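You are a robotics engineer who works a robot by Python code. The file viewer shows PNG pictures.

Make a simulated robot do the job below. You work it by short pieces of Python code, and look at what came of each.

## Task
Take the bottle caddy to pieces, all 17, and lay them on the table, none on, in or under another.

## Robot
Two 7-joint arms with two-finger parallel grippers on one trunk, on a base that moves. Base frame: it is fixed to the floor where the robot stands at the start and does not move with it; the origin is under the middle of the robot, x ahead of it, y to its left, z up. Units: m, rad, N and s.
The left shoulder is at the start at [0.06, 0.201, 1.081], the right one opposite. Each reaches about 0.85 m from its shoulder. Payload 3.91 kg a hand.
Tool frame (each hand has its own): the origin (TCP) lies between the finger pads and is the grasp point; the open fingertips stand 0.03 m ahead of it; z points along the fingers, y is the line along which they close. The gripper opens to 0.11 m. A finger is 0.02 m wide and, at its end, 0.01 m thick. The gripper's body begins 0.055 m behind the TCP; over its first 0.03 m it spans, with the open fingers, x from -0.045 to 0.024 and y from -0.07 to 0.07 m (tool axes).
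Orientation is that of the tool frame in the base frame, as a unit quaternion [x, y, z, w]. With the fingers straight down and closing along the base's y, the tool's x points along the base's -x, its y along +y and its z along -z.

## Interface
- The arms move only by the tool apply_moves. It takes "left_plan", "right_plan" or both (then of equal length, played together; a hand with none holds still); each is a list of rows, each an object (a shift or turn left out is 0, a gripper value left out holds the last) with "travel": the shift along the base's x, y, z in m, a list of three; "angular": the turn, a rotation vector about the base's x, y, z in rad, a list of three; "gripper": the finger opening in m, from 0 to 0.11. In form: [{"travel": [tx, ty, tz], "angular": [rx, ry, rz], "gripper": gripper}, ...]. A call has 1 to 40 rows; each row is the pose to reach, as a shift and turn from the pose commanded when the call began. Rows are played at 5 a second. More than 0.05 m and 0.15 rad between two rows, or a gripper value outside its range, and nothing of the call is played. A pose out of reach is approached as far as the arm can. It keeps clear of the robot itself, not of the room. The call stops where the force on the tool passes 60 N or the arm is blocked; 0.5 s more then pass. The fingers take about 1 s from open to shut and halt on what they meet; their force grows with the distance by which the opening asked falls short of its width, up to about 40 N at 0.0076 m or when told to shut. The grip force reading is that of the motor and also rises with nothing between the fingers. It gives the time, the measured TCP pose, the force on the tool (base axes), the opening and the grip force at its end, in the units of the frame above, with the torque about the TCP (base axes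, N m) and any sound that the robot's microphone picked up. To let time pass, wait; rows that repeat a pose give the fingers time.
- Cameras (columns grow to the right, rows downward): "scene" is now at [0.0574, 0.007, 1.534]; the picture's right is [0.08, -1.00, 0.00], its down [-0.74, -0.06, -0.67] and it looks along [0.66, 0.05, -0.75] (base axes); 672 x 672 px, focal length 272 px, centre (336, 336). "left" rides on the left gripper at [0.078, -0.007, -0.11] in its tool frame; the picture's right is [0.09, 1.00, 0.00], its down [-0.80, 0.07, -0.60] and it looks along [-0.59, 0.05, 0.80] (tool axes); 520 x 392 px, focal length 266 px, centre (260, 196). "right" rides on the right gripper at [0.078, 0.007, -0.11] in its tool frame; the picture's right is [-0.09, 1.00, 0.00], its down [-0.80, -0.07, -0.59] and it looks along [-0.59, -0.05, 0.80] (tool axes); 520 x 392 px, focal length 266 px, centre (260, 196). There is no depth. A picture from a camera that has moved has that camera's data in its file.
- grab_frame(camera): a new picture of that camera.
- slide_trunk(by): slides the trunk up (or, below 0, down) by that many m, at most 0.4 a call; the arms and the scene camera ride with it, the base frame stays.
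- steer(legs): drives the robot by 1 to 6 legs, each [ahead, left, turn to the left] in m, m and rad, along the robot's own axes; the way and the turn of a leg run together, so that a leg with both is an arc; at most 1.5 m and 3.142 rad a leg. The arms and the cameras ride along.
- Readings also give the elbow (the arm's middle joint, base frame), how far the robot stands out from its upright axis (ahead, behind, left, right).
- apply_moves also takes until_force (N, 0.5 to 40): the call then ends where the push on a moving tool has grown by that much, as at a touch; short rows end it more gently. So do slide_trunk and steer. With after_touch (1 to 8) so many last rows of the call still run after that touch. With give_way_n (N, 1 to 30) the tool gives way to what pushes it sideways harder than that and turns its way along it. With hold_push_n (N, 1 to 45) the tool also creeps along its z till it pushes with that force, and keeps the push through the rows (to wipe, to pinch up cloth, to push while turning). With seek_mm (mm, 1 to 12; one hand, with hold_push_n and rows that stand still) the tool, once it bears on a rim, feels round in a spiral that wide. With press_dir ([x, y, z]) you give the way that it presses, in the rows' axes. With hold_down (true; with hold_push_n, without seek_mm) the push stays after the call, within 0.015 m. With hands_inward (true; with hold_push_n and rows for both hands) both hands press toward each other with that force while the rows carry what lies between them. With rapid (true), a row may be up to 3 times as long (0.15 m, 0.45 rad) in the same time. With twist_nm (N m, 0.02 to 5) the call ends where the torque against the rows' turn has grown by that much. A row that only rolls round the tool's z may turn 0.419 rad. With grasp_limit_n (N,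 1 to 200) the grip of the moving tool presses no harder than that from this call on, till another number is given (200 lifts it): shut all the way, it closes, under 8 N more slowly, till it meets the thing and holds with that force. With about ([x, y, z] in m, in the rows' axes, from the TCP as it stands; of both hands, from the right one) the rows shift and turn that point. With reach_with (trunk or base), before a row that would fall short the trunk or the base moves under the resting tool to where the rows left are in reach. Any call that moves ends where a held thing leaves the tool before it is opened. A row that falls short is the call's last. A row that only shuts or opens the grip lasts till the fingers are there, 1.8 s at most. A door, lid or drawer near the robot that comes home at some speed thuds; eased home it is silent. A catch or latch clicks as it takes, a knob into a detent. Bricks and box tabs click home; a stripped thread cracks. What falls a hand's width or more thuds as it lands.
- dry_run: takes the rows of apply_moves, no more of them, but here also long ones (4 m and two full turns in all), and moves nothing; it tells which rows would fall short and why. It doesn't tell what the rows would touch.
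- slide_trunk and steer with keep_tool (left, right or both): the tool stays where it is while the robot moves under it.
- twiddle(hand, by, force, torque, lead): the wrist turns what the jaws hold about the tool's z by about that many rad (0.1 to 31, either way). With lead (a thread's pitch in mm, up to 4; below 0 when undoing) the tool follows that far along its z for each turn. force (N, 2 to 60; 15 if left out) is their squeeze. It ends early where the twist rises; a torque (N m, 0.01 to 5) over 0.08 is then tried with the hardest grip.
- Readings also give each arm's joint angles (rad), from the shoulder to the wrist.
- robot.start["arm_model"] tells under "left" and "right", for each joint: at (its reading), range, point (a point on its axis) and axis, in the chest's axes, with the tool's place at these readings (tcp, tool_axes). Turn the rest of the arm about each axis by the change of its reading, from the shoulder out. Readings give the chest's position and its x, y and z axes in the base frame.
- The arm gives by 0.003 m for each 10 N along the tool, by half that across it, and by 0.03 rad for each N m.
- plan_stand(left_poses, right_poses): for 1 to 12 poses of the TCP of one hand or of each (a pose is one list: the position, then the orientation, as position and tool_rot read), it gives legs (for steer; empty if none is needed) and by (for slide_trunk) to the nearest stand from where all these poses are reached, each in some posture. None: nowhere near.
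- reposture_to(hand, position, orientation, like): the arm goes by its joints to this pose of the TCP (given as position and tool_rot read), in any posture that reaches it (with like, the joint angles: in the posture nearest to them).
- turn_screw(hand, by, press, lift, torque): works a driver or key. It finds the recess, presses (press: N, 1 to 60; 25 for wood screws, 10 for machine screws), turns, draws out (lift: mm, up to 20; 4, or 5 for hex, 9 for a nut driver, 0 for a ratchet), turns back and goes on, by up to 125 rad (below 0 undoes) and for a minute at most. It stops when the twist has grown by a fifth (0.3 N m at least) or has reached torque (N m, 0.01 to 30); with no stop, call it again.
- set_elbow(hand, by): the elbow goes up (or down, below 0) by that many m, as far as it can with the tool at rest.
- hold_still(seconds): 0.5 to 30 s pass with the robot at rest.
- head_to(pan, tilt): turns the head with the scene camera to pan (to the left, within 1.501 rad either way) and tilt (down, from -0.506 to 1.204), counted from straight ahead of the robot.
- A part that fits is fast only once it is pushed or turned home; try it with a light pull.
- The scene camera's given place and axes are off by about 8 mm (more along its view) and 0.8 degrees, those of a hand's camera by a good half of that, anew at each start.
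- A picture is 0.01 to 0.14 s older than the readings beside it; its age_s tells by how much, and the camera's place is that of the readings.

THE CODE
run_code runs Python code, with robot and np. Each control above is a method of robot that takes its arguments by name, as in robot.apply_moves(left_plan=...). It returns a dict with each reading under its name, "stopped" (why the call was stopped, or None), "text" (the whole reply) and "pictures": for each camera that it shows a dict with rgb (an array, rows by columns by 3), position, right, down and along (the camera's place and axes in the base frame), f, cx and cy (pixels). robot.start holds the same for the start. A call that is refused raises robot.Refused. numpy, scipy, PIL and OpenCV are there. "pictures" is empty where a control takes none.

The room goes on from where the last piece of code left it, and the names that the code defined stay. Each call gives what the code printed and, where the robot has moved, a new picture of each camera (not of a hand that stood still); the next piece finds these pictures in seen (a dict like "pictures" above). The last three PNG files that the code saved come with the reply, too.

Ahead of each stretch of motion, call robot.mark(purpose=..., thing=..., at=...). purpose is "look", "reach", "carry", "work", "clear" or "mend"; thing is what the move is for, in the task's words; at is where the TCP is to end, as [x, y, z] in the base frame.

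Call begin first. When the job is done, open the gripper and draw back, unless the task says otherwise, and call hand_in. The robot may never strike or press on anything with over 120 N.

Request:
begin()

```text
The code runs in /workdir/runs/start0.
time: 0.0
left_position: [0.4062, 0.1834, 1.1627]
left_tool_rot: [0.0, 1.0, 0.0, -0.001]
left_wrist_force: [-0.8, 0.5, -0.2]
left_torque: [-0.04, 0.0, 0.0]
left_grip_width: 0.1101
left_grasp_force: 0.1
left_joint angles: [-0.45, 0.178, -0.148, 1.618, -0.309, 1.461, 0.356]
left_elbow: [0.1153, 0.2905, 1.4007]
right_position: [0.3678, -0.084, 1.1628]
right_tool_rot: [0.0, 1.0, 0.0, -0.001]
right_wrist_force: [-0.3, -1.1, -1.0]
right_torque: [0.04, 0.03, -0.02]
right_grip_width: 0.11
right_grasp_force: 0.0
right_joint angles: [-0.642, 0.22, -0.056, 1.677, -0.279, 1.449, 0.649]
right_elbow: [0.1195, -0.2732, 1.4034]
trunk travel left (down, up): [-0.525, 0.065]
robot x, y, heading: [0.0012, -0.0002, 0.002]
stands out: [0.455, 0.287, 0.361, 0.345]
chest position: [0.0024, 0.0004, 1.0798]
chest axes: [[1.0, 0.0, -0.0014], [0.0, 1.0, -0.0002], [0.0014, 0.0002, 1.0]]
head pan, tilt: [0.079, 0.841]
at 0 s; pictures: scene, right, left
```

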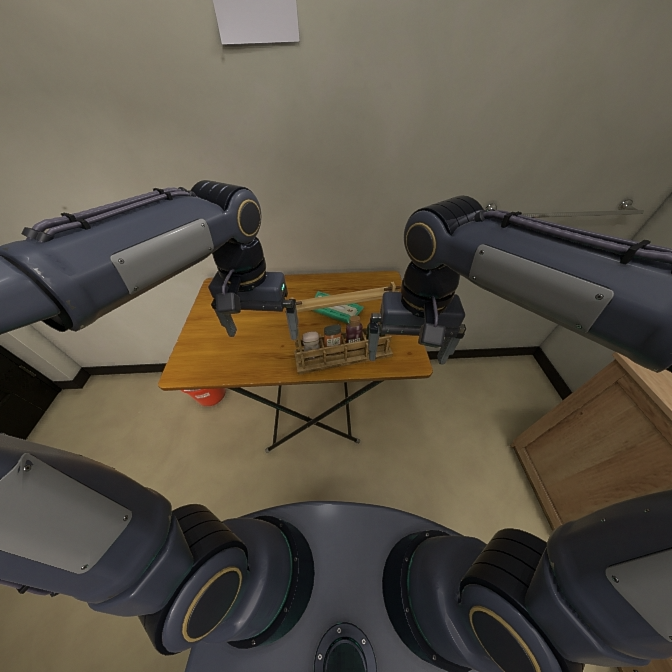

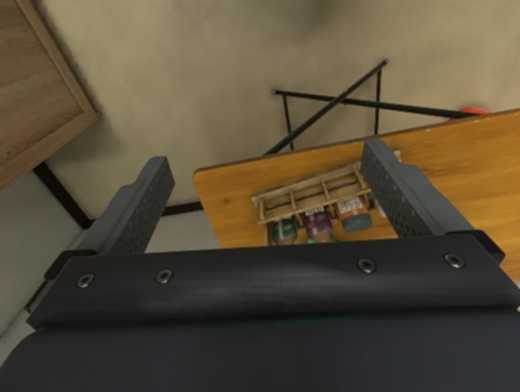

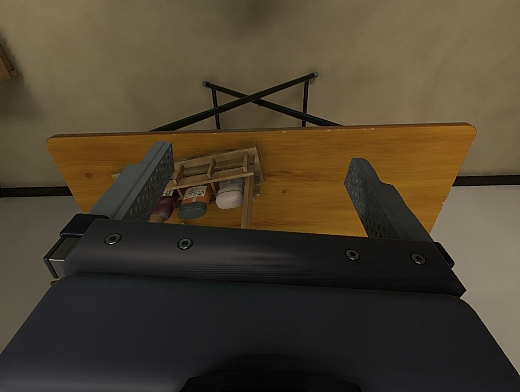

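```python
from PIL import Image
import cv2, os
print(robot.start.keys())
P=robot.start['pictures']
for k,v in P.items():
    print(k,{a:(b if a!='rgb' else b.shape) for a,b in v.items()})
def crop(pic,box,s,name):
    im=Image.fromarray(pic['rgb']).crop(box)
    im=im.resize((int(im.width*s),int(im.height*s)),Image.LANCZOS); im.save(name)
crop(P['scene'],(270,265,430,395),7,'a.png')
crop(P['right'],(230,130,420,260),6,'b.png')
crop(P['left'],(130,125,290,240),7,'c.png')
print(robot.start['arm_model'])
```

```text
dict_keys(['stopped', 'text', 'time', 'left_position', 'left_tool_rot', 'left_wrist_force', 'left_torque', 'left_grip_width', 'left_grasp_force', 'left_joint angles', 'left_elbow', 'right_position', 'right_tool_rot', 'right_wrist_force', 'right_torque', 'right_grip_width', 'right_grasp_force', 'right_joint angles', 'right_elbow', 'trunk travel left (down, up)', 'robot x, y, heading', 'stands out', 'chest position', 'chest axes', 'head pan, tilt', 'pictures', 'arm_model'])
scene {'position': array([0.0574, 0.007 , 1.534 ]), 'right': array([ 7.880e-02, -9.969e-01,  1.000e-04]), 'down': array([-0.7444, -0.0589, -0.6651]), 'along': array([ 0.6631,  0.0524, -0.7467]), 'f': 272.0, 'cx': 336.0, 'cy': 336.0, 'age_s': 0.032, 'rgb': (672, 672, 3)}
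right {'position': array([ 0.2895, -0.0785,  1.2727]), 'right': array([ 8.830e-02,  9.961e-01, -6.000e-04]), 'down': array([ 0.8011, -0.0707,  0.5943]), 'along': array([ 0.592 , -0.0529, -0.8042]), 'f': 266.2, 'cx': 260.0, 'cy': 196.0, 'age_s': 0.031, 'rgb': (392, 520, 3)}
left {'position': array([0.3282, 0.1762, 1.272 ]), 'right': array([-8.770e-02,  9.961e-01, -4.000e-04]), 'down': array([0.8014, 0.0707, 0.5939]), 'along': array([ 0.5916,  0.0517, -0.8046]), 'f': 266.2, 'cx': 260.0, 'cy': 196.0, 'age_s': 0.026, 'rgb': (392, 520, 3)}
{'left': {'at': [-0.45099, 0.17872, -0.14783, 1.61757, -0.30927, 1.46067, 0.35587], 'range': [[-2.25147, 2.25147], [-1.46608, 2.05949], [-2.56563, 2.56563], [0.03491, 2.6529], [-2.86234, 2.86234], [-2.00713, 2.00713], [-3.00197, 3.00197]], 'point': [[0.0587, 0.146, -0.1509], [0.0585, 0.2012, 0.0003], [0.0746, 0.228, 0.0968], [0.1122, 0.2906, 0.3219], [0.2052, 0.256, 0.3111], [0.4029, 0.1826, 0.2881], [0.4031, 0.1826, 0.2181]], 'axis': [[-0.0013, 0.3427, 0.9395], [0.4362, 0.8455, -0.3079], [-0.1587, -0.2645, -0.9513], [0.301, 0.9046, -0.3018], [-0.9319, 0.3462, 0.1083], [0.3483, 0.9374, 0.0008], [-0.0018, -0.0002, 1.0]], 'slides': [False, False, False, False, False, False, False], 'tcp': [0.4033, 0.1826, 0.0831], 'tool_axes': [[-1.0, -0.0001, -0.0018], [-0.0001, 1.0, 0.0002], [0.0018, 0.0002, -1.0]]}, 'right': {'at': [-0.64246, 0.21974, -0.0555, 1.67691, -0.2796, 1.44897, 0.64979], 'range': [[-2.25147, 2.25147], [-1.46608, 2.05949], [-2.56563, 2.56563], [0.03491, 2.6529], [-2.86234, 2.86234], [-2.00713, 2.00713], [-3.00197, 3.00197]], 'point': [[0.0587, -0.1464, -0.1509], [0.0585, -0.2016, 0.0003], [0.0761, -0.2231, 0.0978], [0.1171, -0.2733, 0.3253], [0.196, -0.2134, 0.3134], [0.3637, -0.0859, 0.2879], [0.3638, -0.0859, 0.2179]], 'axis': [[0.0013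, 0.3431, -0.9393], [-0.5996, 0.752, 0.2739], [0.1732, -0.2122, 0.9618], [-0.5553, 0.7854, 0.2733], [0.7905, 0.6006, -0.12], [-0.6051, 0.7962, -0.0008], [0.0016, 0.0003, -1.0]], 'slides': [False, False, False, False, False, False, False], 'tcp': [0.364, -0.0859, 0.0829], 'tool_axes': [[-1.0, 0.0, -0.0016], [0.0, 1.0, 0.0003], [0.0016, 0.0003, -1.0]]}}
at 0 s; pictures: a.png, b.png, c.png
```

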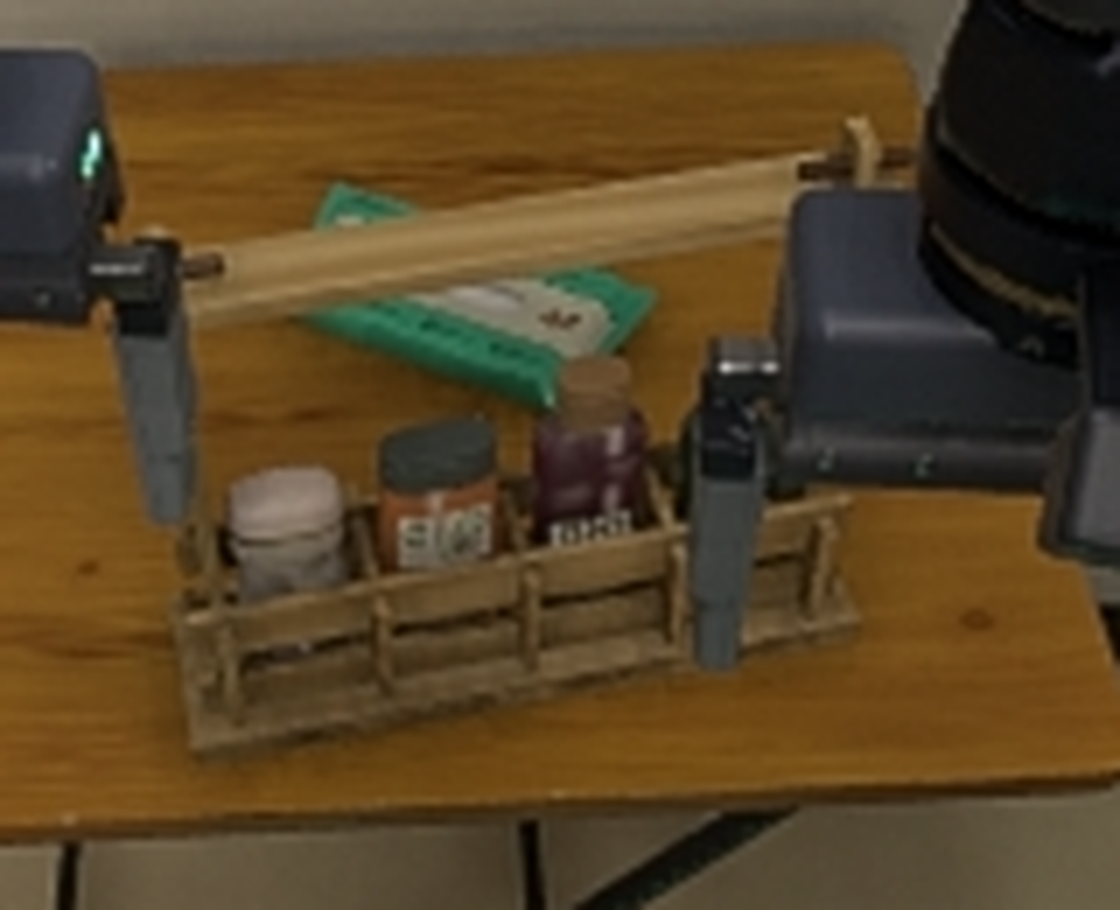

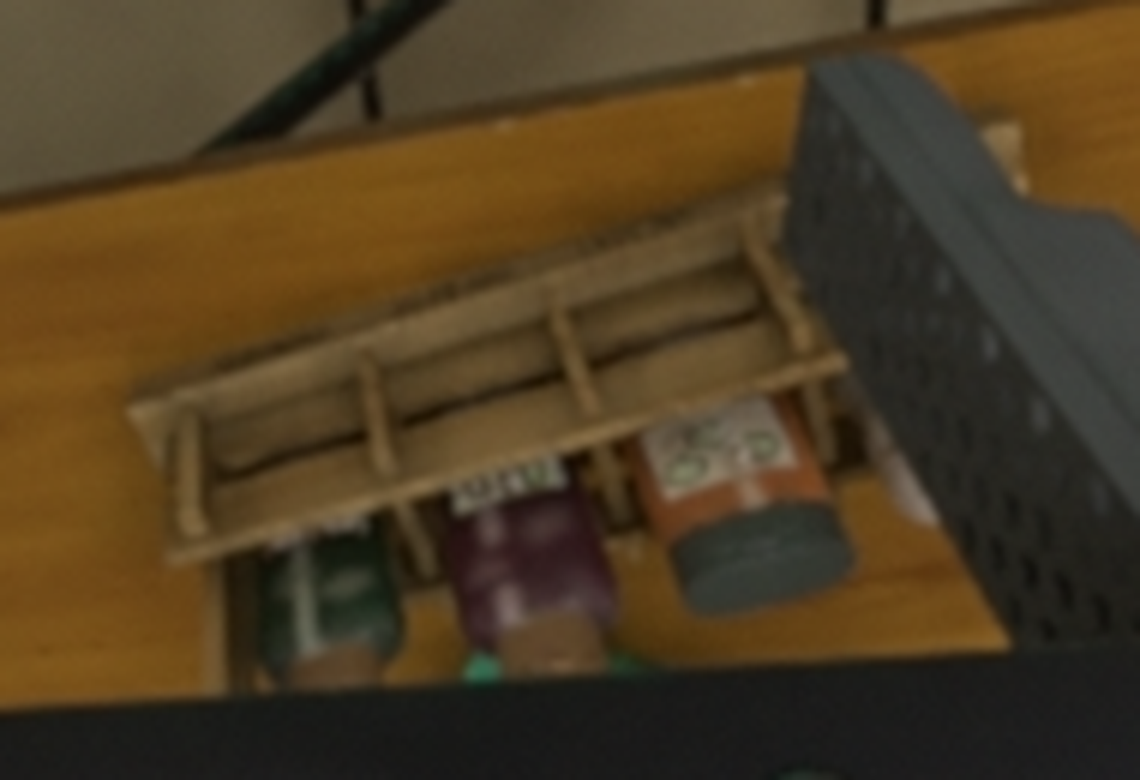

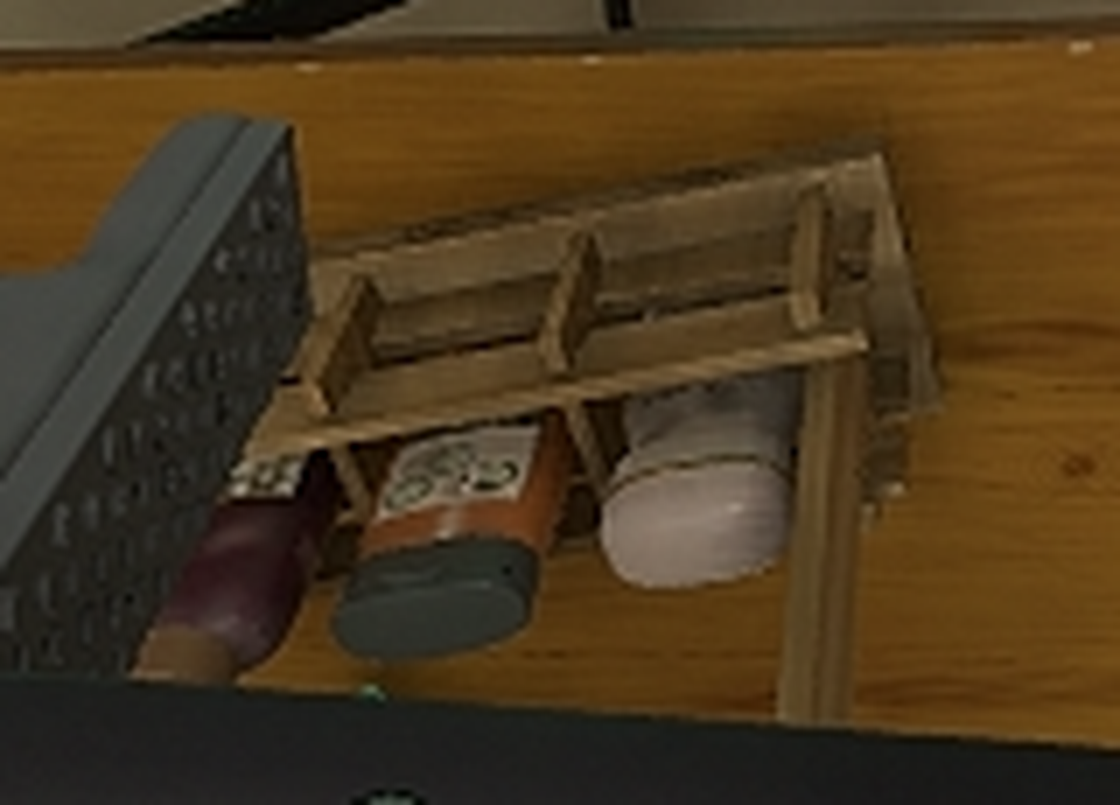

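```python
from scipy.spatial.transform import Rotation as R
def ray(pic,u,v):
    d=pic['along']+pic['right']*(u-pic['cx'])/pic['f']+pic['down']*(v-pic['cy'])/pic['f']
    return np.array(pic['position']),d/np.linalg.norm(d)
def proj(pic,p):
    q=np.array(p)-pic['position']; z=q@pic['along']
    return np.stack([pic['cx']+pic['f']*(q@pic['right'])/z,pic['cy']+pic['f']*(q@pic['down'])/z],-1)
def tri(*obs):
    A=np.zeros((3,3));b=np.zeros(3)
    for pic,u,v in obs:
        o,d=ray(pic,u,v);M=np.eye(3)-np.outer(d,d);A+=M;b+=M@o
    p=np.linalg.solve(A,b)
    return p.round(4),[ (proj(pic,p)-[u,v]).round(1).tolist() for pic,u,v in obs]
def onz(pic,u,v,z):
    o,d=ray(pic,u,v);return (o+d*(z-o[2])/d[2]).round(4)
S,Rr,L=P['scene'],P['right'],P['left']
print('base front-left',tri((S,270+195/7,265+748/7),(L,130+880/7,125+157/7),(Rr,230+1018/6,130+125/6)))
print('base front-right',tri((S,270+860/7,265+625/7),(Rr,230+130/6,130+412/6)))
print('rail left top',tri((S,270+187/7,265+620/7),(L,130+865/7,125+343/7)))
print('rail right top',tri((S,270+850/7,265+500/7),(Rr,230+170/6,130+560/6)))
print('table mark',tri((S,270+70/7,265+820/7),(L,130+1080/7,125+46/7)))
print('knot',tri((S,270+88/7,265+568/7),(L,130+1078/7,125+463/7)))
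print('tab corner R',tri((S,431,376),(Rr,194,172),(L,48,138)))
print('tab corner L',tri((S,160,387),(L,475,127)))
for z in (0.70,0.72,0.74):
    print(z,[onz(S,*uv,z) for uv in [(431,376),(160,387),(207,277),(399,272)]])
crop(S,(140,250,460,470),4,'a.png')
```

```text
base front-left (array([0.5697, 0.1848, 0.7689]), [[-2.3, -1.3], [-1.8, -2.2], [-2.4, 0.5]])
base front-right (array([ 0.5552, -0.1177,  0.9128]), [[-0.4, -1.0], [-0.8, -1.6]])
rail left top (array([0.6262, 0.1885, 0.7899]), [[-0.0, -0.0], [-0.0, -0.0]])
rail right top (array([ 0.5592, -0.1049,  0.9779]), [[-0.1, 0.6], [0.1, 1.2]])
table mark (array([0.5703, 0.2526, 0.6854]), [[-0.4, 0.2], [-0.6, 0.4]])
knot (array([0.7336, 0.2758, 0.6917]), [[-0.1, 0.1], [-0.1, 0.1]])
tab corner R (array([ 0.6208, -0.2804,  0.7095]), [[-2.6, 0.7], [-3.2, 1.8], [-0.4, -0.3]])
tab corner L (array([0.5123, 0.6691, 0.7008]), [[-1.2, -0.9], [-2.1, -1.3]])
0.7 [array([ 0.6313, -0.2937,  0.7   ]), array([0.5096, 0.6639, 0.7   ]), array([1.1471, 0.7517, 0.7   ]), array([ 1.2677, -0.2257,  0.7   ])]
0.72 [array([ 0.6176, -0.2865,  0.72  ]), array([0.4988, 0.6481, 0.72  ]), array([1.121 , 0.7338, 0.72  ]), array([ 1.2387, -0.2201,  0.72  ])]
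0.74 [array([ 0.6038, -0.2792,  0.74  ]), array([0.4879, 0.6324, 0.74  ]), array([1.0948, 0.716 , 0.74  ]), array([ 1.2097, -0.2145,  0.74  ])]
at 0 s; pictures: a.png
```

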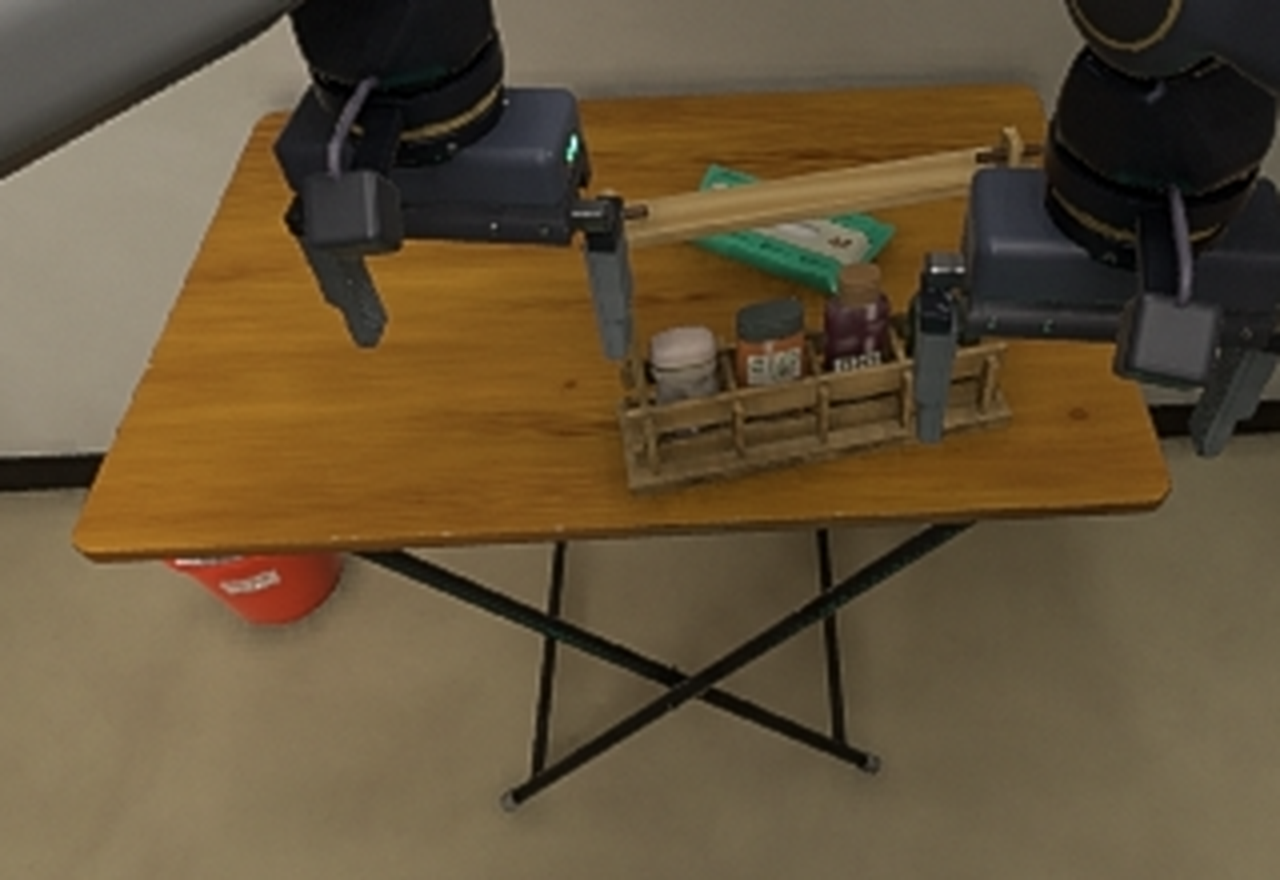

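```python
import pickle
LOG=[]
def keep(name,pics):
    for k,v in pics.items():
        PICS[name+'_'+k]=v
PICS={}
keep('s0',P)
def brief(r):
    for k in ['time','stopped','left_position','left_tool_rot','left_wrist_force','left_grip_width','left_grasp_force','right_position','right_tool_rot','right_wrist_force','right_grip_width','right_grasp_force','robot x, y, heading']:
        if k in r: print(k,r[k])
robot.mark(purpose='reach',thing='bottle caddy',at=[0.6,0.03,1.16])
r=robot.steer(legs=[[0.225,0.04,0.124]])
print(r['text'])
```

```text
time: 2.1
left_position: [0.6075, 0.2853, 1.1628]
left_tool_rot: [-0.061, 0.998, -0.001, -0.001]
left_wrist_force: [0.2, 0.3, 0.3]
left_torque: [-0.05, 0.02, 0.03]
left_grip_width: 0.1101
left_grasp_force: 0.1
left_joint angles: [-0.45, 0.182, -0.148, 1.614, -0.309, 1.463, 0.354]
left_elbow: [0.3047, 0.356, 1.4008]
right_position: [0.6017, 0.0146, 1.1625]
right_tool_rot: [-0.062, 0.998, 0.0, -0.002]
right_wrist_force: [0.6, 0.6, -0.1]
right_torque: [0.0, 0.02, 0.01]
right_grip_width: 0.11
right_grasp_force: 0.0
right_joint angles: [-0.642, 0.222, -0.056, 1.676, -0.279, 1.45, 0.649]
right_elbow: [0.3794, -0.2056, 1.4069]
trunk travel left (down, up): [-0.525, 0.065]
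robot x, y, heading: [0.2265, 0.0524, 0.127]
stands out: [0.456, 0.287, 0.361, 0.344]
chest position: [0.2277, 0.0552, 1.0806]
chest axes: [[0.9924, 0.123, -0.0017], [-0.123, 0.9924, -0.0003], [0.0017, 0.0005, 1.0]]
head pan, tilt: [0.079, 0.841]
at 2 s; pictures: scene, right, left
```

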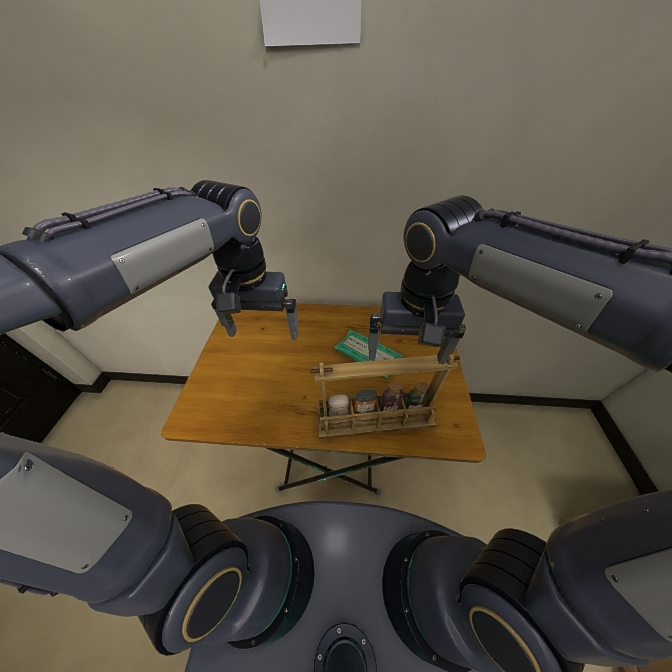

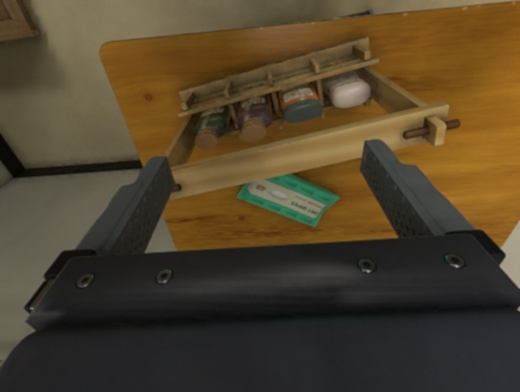

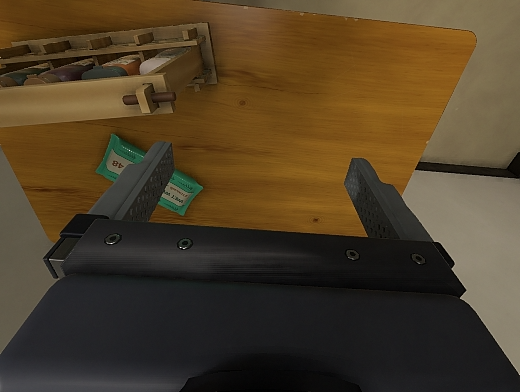

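```python
keep('s1',seen)
S1,R1,L1=seen['scene'],seen['right'],seen['left']
crop(S1,(300,340,475,450),7,'a.png')
crop(R1,(160,25,475,205),4.5,'b.png')
crop(L1,(0,10,230,135),6,'c.png')
```

```text
at 2 s; pictures: a.png, b.png, c.png
```

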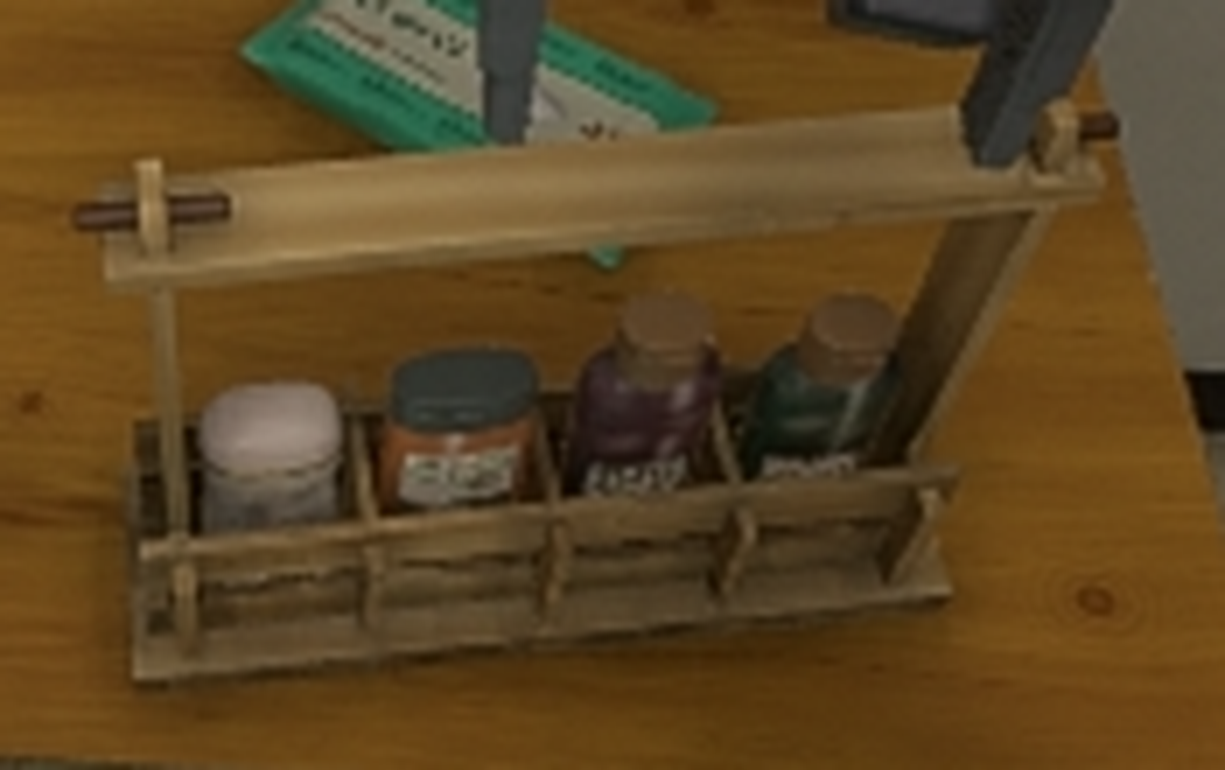

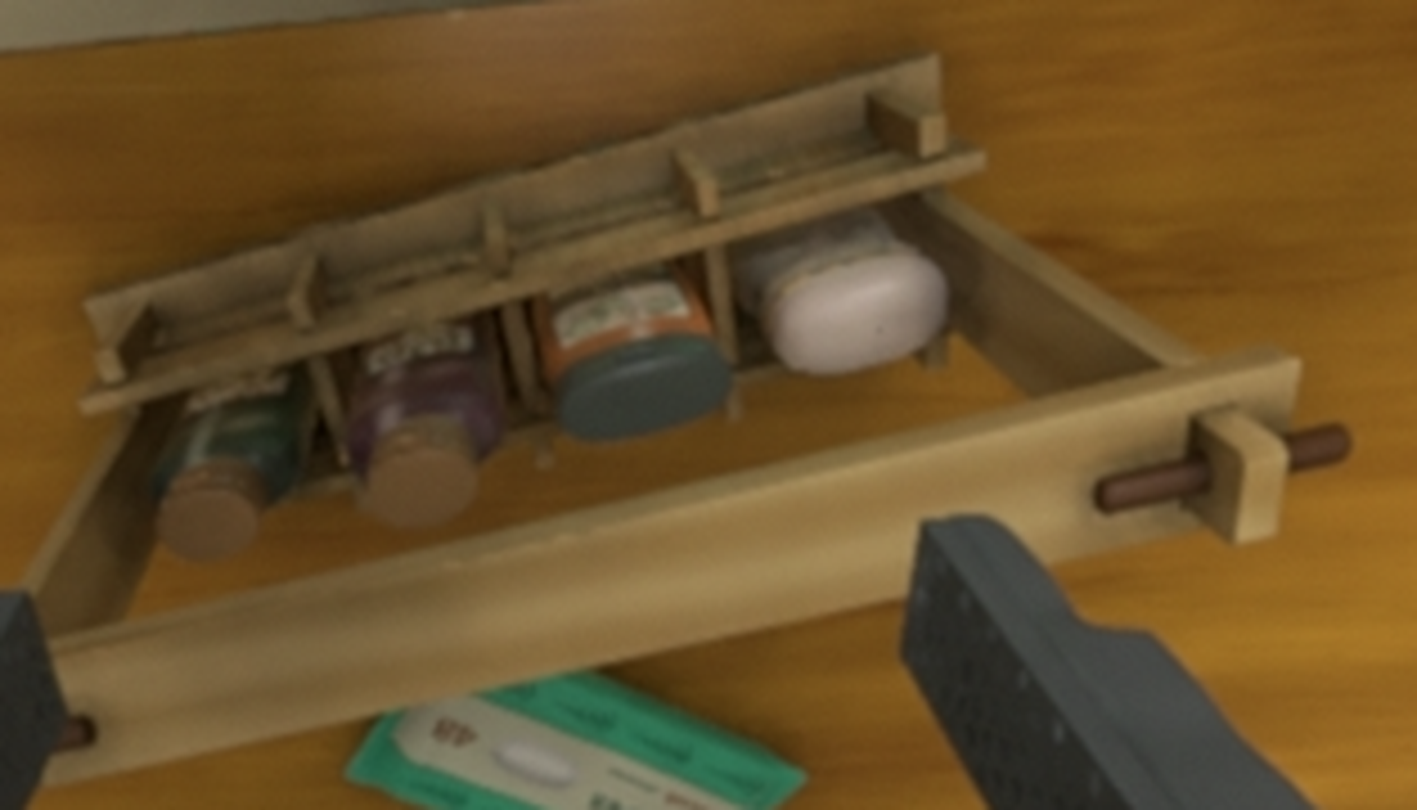

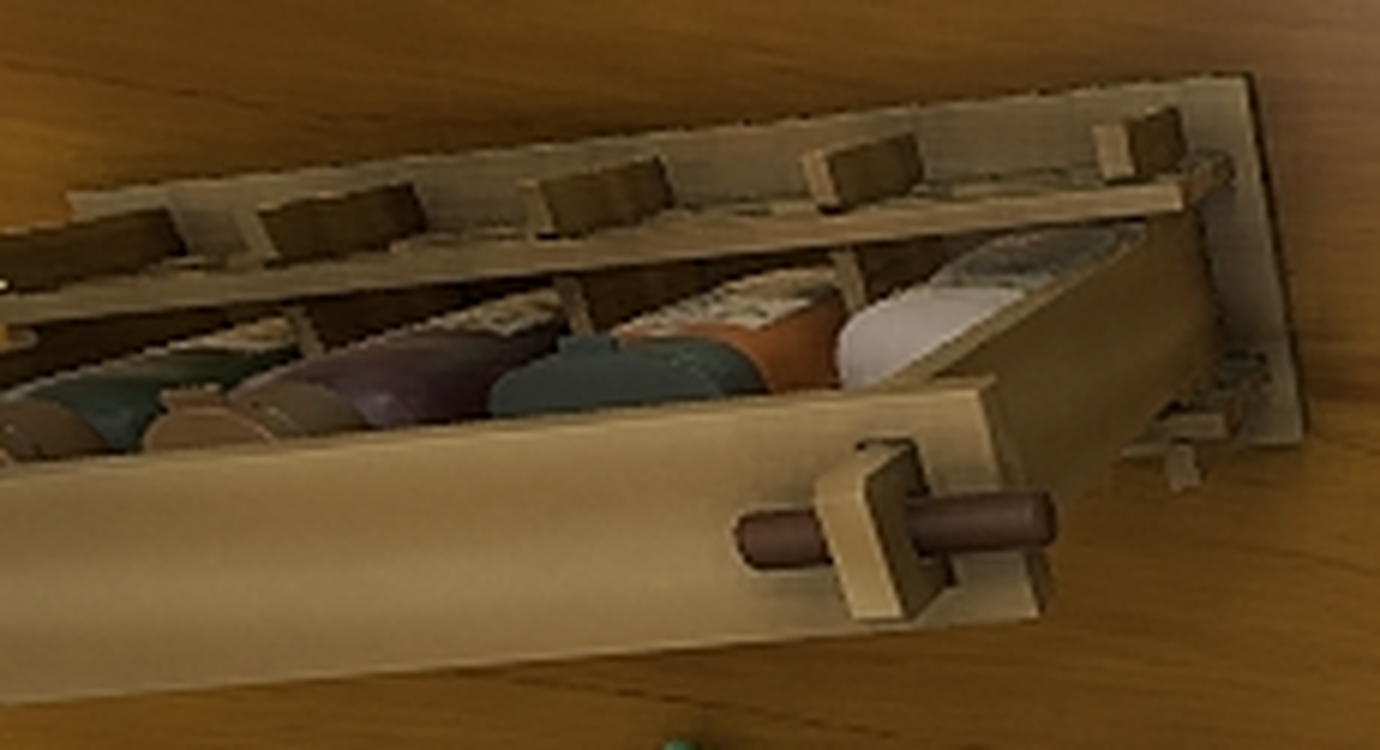

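```python
def cs(x,y): return (S1,300+x/7,340+y/7)
def cr(x,y): return (R1,160+x/4.5,25+y/4.5)
def cl(x,y): return (L1,x/6,10+y/6)
def s0(x,y): return (S,270+x/7,265+y/7)
def r0(x,y): return (Rr,230+x/6,130+y/6)
def l0(x,y): return (L,130+x/7,125+y/7)
pts={
'baseFL':[cs(135,675),cr(938,56),cl(1245,76),s0(195,745),l0(880,157)],
'baseFR':[cs(950,590),cr(83,303),cl(68,195),s0(860,625),r0(130,412)],
'baseBL':[cs(135,422),cl(1298,441),l0(935,405)],
'handFL':[cs(106,265),cr(1300,360),cl(975,390)],
'handBL':[cs(105,190),cl(1035,615)],
'pinLout':[cs(75,215),cr(1348,440),cl(1052,520)],
'pinLin':[cs(231,206),cr(1100,497),cl(737,540),s0(222,265)],
'tenL':[cs(150,185),cr(1262,495),cl(858,548)],
'railFL':[cs(141,550),cr(985,158),cl(1180,197),s0(187,620),l0(865,343)],
'railFR':[cs(960,470),cr(82,408),s0(850,500),r0(170,560)],
'knot':[cs(30,402),(L1,242,101.5),s0(88,568),l0(1078,463)],
'knot2':[cs(1095,600),(R1,149,97),s0(975,618)],
'pinRin':[cr(93,732),s0(800,172)],
'earL':[cs(184,578),cr(932,137),cl(1112,152)],
'ear1':[cs(373,560),cr(708,198),cl(820,180)],
'ear2':[cs(560,540),cr(500,262),cl(535,208)],
'ear3':[cs(745,522),cr(300,310),cl(255,238)],
'cap3':[cs(667,322),cr(420,485)],
'cap4':[cs(855,323),cr(208,522)],
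'cap2':[cs(465,378),cr(645,398),cl(605,388)],
'cap1':[cs(272,418),cr(860,315)],
}
for k,v in pts.items(): print(k,*tri(*v))
crop(L1,(130,20,230,125),10,'a.png')
crop(R1,(215,70,395,135),8,'b.png')
```

```text
baseFL [0.5737 0.1856 0.7593] [[-3.1, -1.8], [-5.3, 3.9], [-3.9, -3.7], [-2.1, -0.2], [-1.4, -2.5]]
baseFR [ 0.6767 -0.1429  0.7512] [[-4.2, -0.1], [-2.0, 3.4], [-5.9, -1.5], [-2.3, 0.6], [-3.8, -0.7]]
baseBL [0.6777 0.2118 0.7474] [[-2.7, 2.6], [-2.5, 3.5], [-1.5, 0.9]]
handFL [0.601  0.1899 1.0153] [[-4.0, -0.2], [-6.5, 2.5], [-5.9, -2.6]]
handBL [0.6483 0.1961 0.986 ] [[-0.4, 0.6], [-0.9, 1.3]]
pinLout [0.6152 0.2034 1.0214] [[-3.8, -0.7], [-6.5, 1.8], [-5.4, -3.0]]
pinLin [0.6306 0.1538 1.0193] [[-3.3, -0.8], [-7.8, 1.2], [-7.0, -1.9], [-1.4, 0.4]]
tenL [0.6214 0.1794 1.0357] [[-3.9, -0.6], [-6.7, 0.7], [-5.8, -1.8]]
railFL [0.595  0.1844 0.8317] [[-3.0, -1.8], [-5.4, 3.5], [-3.8, -3.7], [-1.8, -0.3], [-1.4, -2.5]]
railFR [ 0.6797 -0.1245  0.8465] [[-3.4, 0.1], [-5.1, -0.6], [-2.1, 0.1], [-3.5, 1.6]]
knot [0.6995 0.2645 0.7329] [[-1.4, -1.3], [-1.9, 0.6], [-0.6, 0.3], [-1.5, -1.8]]
knot2 [ 0.6822 -0.2056  0.7569] [[-2.7, 0.1], [-6.2, 1.3], [-1.1, 0.5]]
pinRin [ 0.7047 -0.08    1.0203] [[-5.1, 2.3], [-2.0, 1.0]]
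earL [0.5892 0.1679 0.8231] [[-3.7, -1.3], [-5.3, 2.4], [-2.6, -4.3]]
ear1 [0.612  0.0969 0.8179] [[-3.7, -0.7], [-4.9, 2.5], [-2.7, -3.4]]
ear2 [0.636  0.0253 0.8134] [[-3.9, -0.2], [-4.9, 1.8], [-2.4, -1.9]]
ear3 [ 0.6592 -0.0484  0.8081] [[-3.7, 0.6], [-4.5, 3.1], [-2.2, -2.0]]
cap3 [0.6497 0.0029 0.97  ] [[-2.0, -1.5], [-4.1, -2.5]]
cap4 [ 0.6767 -0.0627  0.9444] [[-3.3, -0.8], [-6.1, -0.8]]
cap2 [0.6562 0.0724 0.8878] [[-4.0, 0.3], [-4.8, 0.5], [-3.5, 0.5]]
cap1 [0.6171 0.131  0.9135] [[-0.8, -1.3], [-1.8, -2.2]]
at 2 s; pictures: a.png, b.png
```

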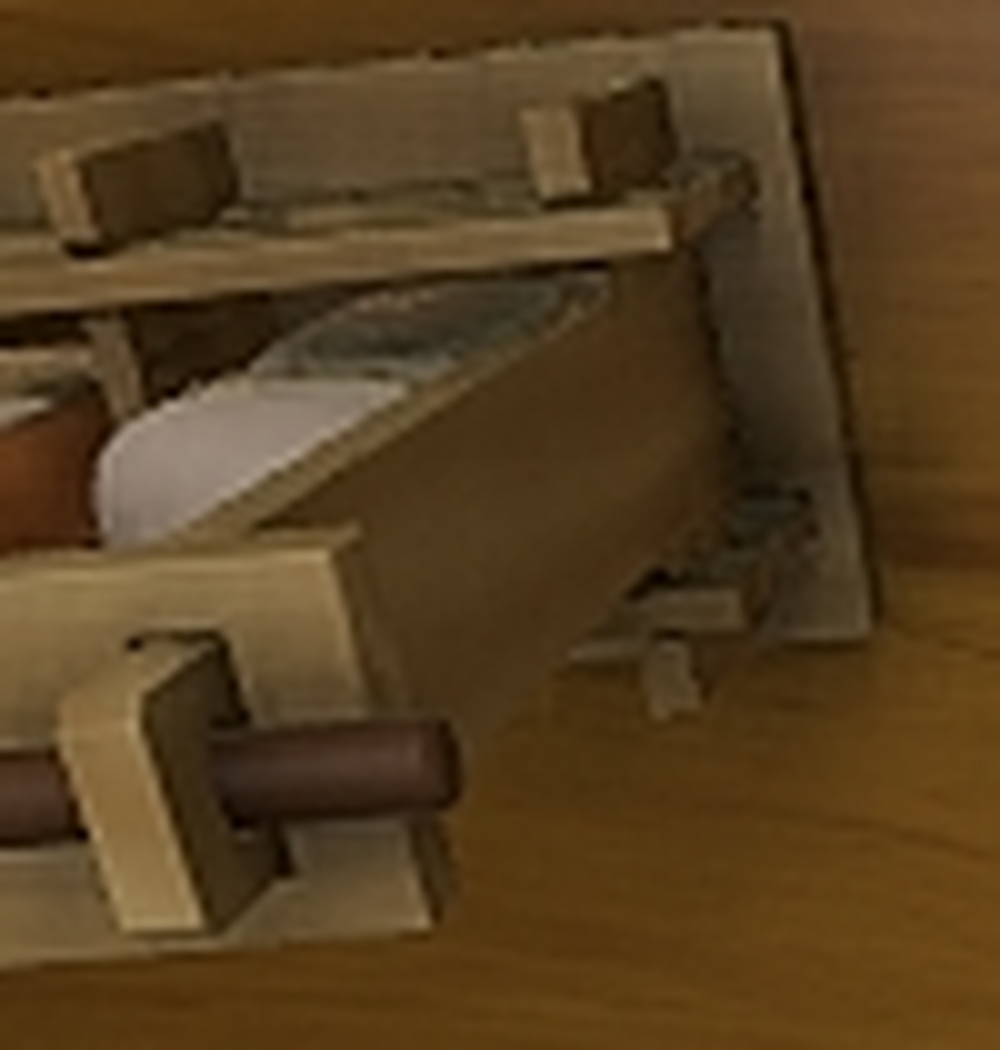

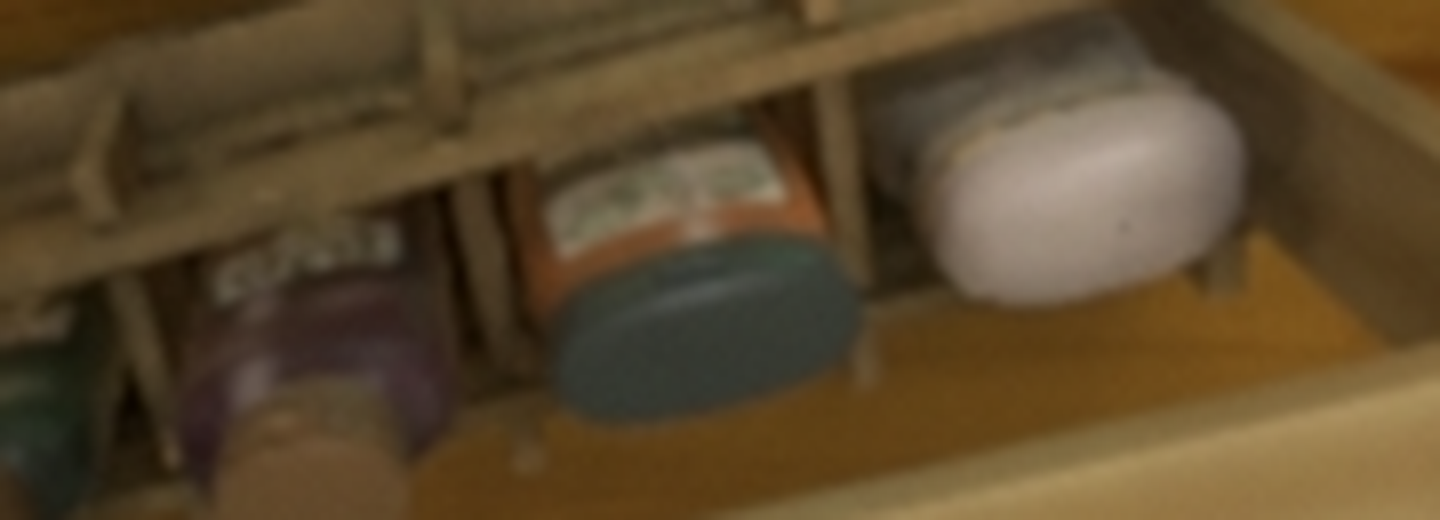

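```python
st=robot.start
def T(pos,q): return np.array(pos),R.from_quat(q).as_matrix()
def grid(pic,box,s,name,step=10,marks=None):
    from PIL import ImageDraw
    im=Image.fromarray(pic['rgb']).crop(box)
    im=im.resize((int(im.width*s),int(im.height*s)),Image.BICUBIC)
    d=ImageDraw.Draw(im)
    if marks is not None:
        for u,v in marks:
            x=(u-box[0])*s;y=(v-box[1])*s
            d.line([x-5,y,x+5,y],fill=(255,0,0));d.line([x,y-5,x,y+5],fill=(255,0,0))
    if name: im.save(name)
    return im
tips=np.array([[sx*0.01,sy*y,0.03] for sx in(-1,1) for sy in(-1,1) for y in (0.055,0.065)])
ims=[]
for h,pic in (('right',Rr),('left',L)):
    p,M=T(st[h+'_position'],st[h+'_tool_rot'])
    m=proj(pic,p+tips@M.T); print(h,m.round(1).tolist())
    print((pic['position']-p)@M, pic['right']@M,pic['down']@M,pic['along']@M)
    ims.append(grid(pic,(110,120,430,240),4.5,None,marks=m))
o=Image.new('RGB',(ims[0].width,ims[0].height*2));o.paste(ims[0],(0,0));o.paste(ims[1],(0,ims[0].height));o.save('a.png')
ms=[]
for h in('right','left'):
    p,M=T(st[h+'_position'],st[h+'_tool_rot']);ms+=list(proj(S,p+tips@M.T))
grid(S,(205,280,475,380),5.5,'b.png',marks=ms)
```

```text
right [[177.0, 183.0], [161.5, 184.2], [353.9, 169.8], [370.6, 168.5], [167.6, 154.8], [151.0, 156.1], [358.2, 139.4], [376.2, 137.9]]
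[ 0.07851964  0.0055     -0.10974318] [-8.83010234e-02  9.96100000e-01  4.23398977e-04] [-0.7999098  -0.0707     -0.59590101] [-0.59360721 -0.0529      0.80301439]
left [[169.0, 170.2], [152.2, 169.0], [346.4, 183.5], [361.9, 184.6], [164.9, 139.8], [146.8, 138.3], [356.0, 155.1], [372.7, 156.5]]
[ 0.07821844 -0.0072     -0.10914378] [8.76990246e-02 9.96100000e-01 5.75399025e-04] [-0.8002106   0.0707     -0.59550161] [-0.59320802  0.0517      0.80341519]
at 2 s; pictures: a.png, b.png
```

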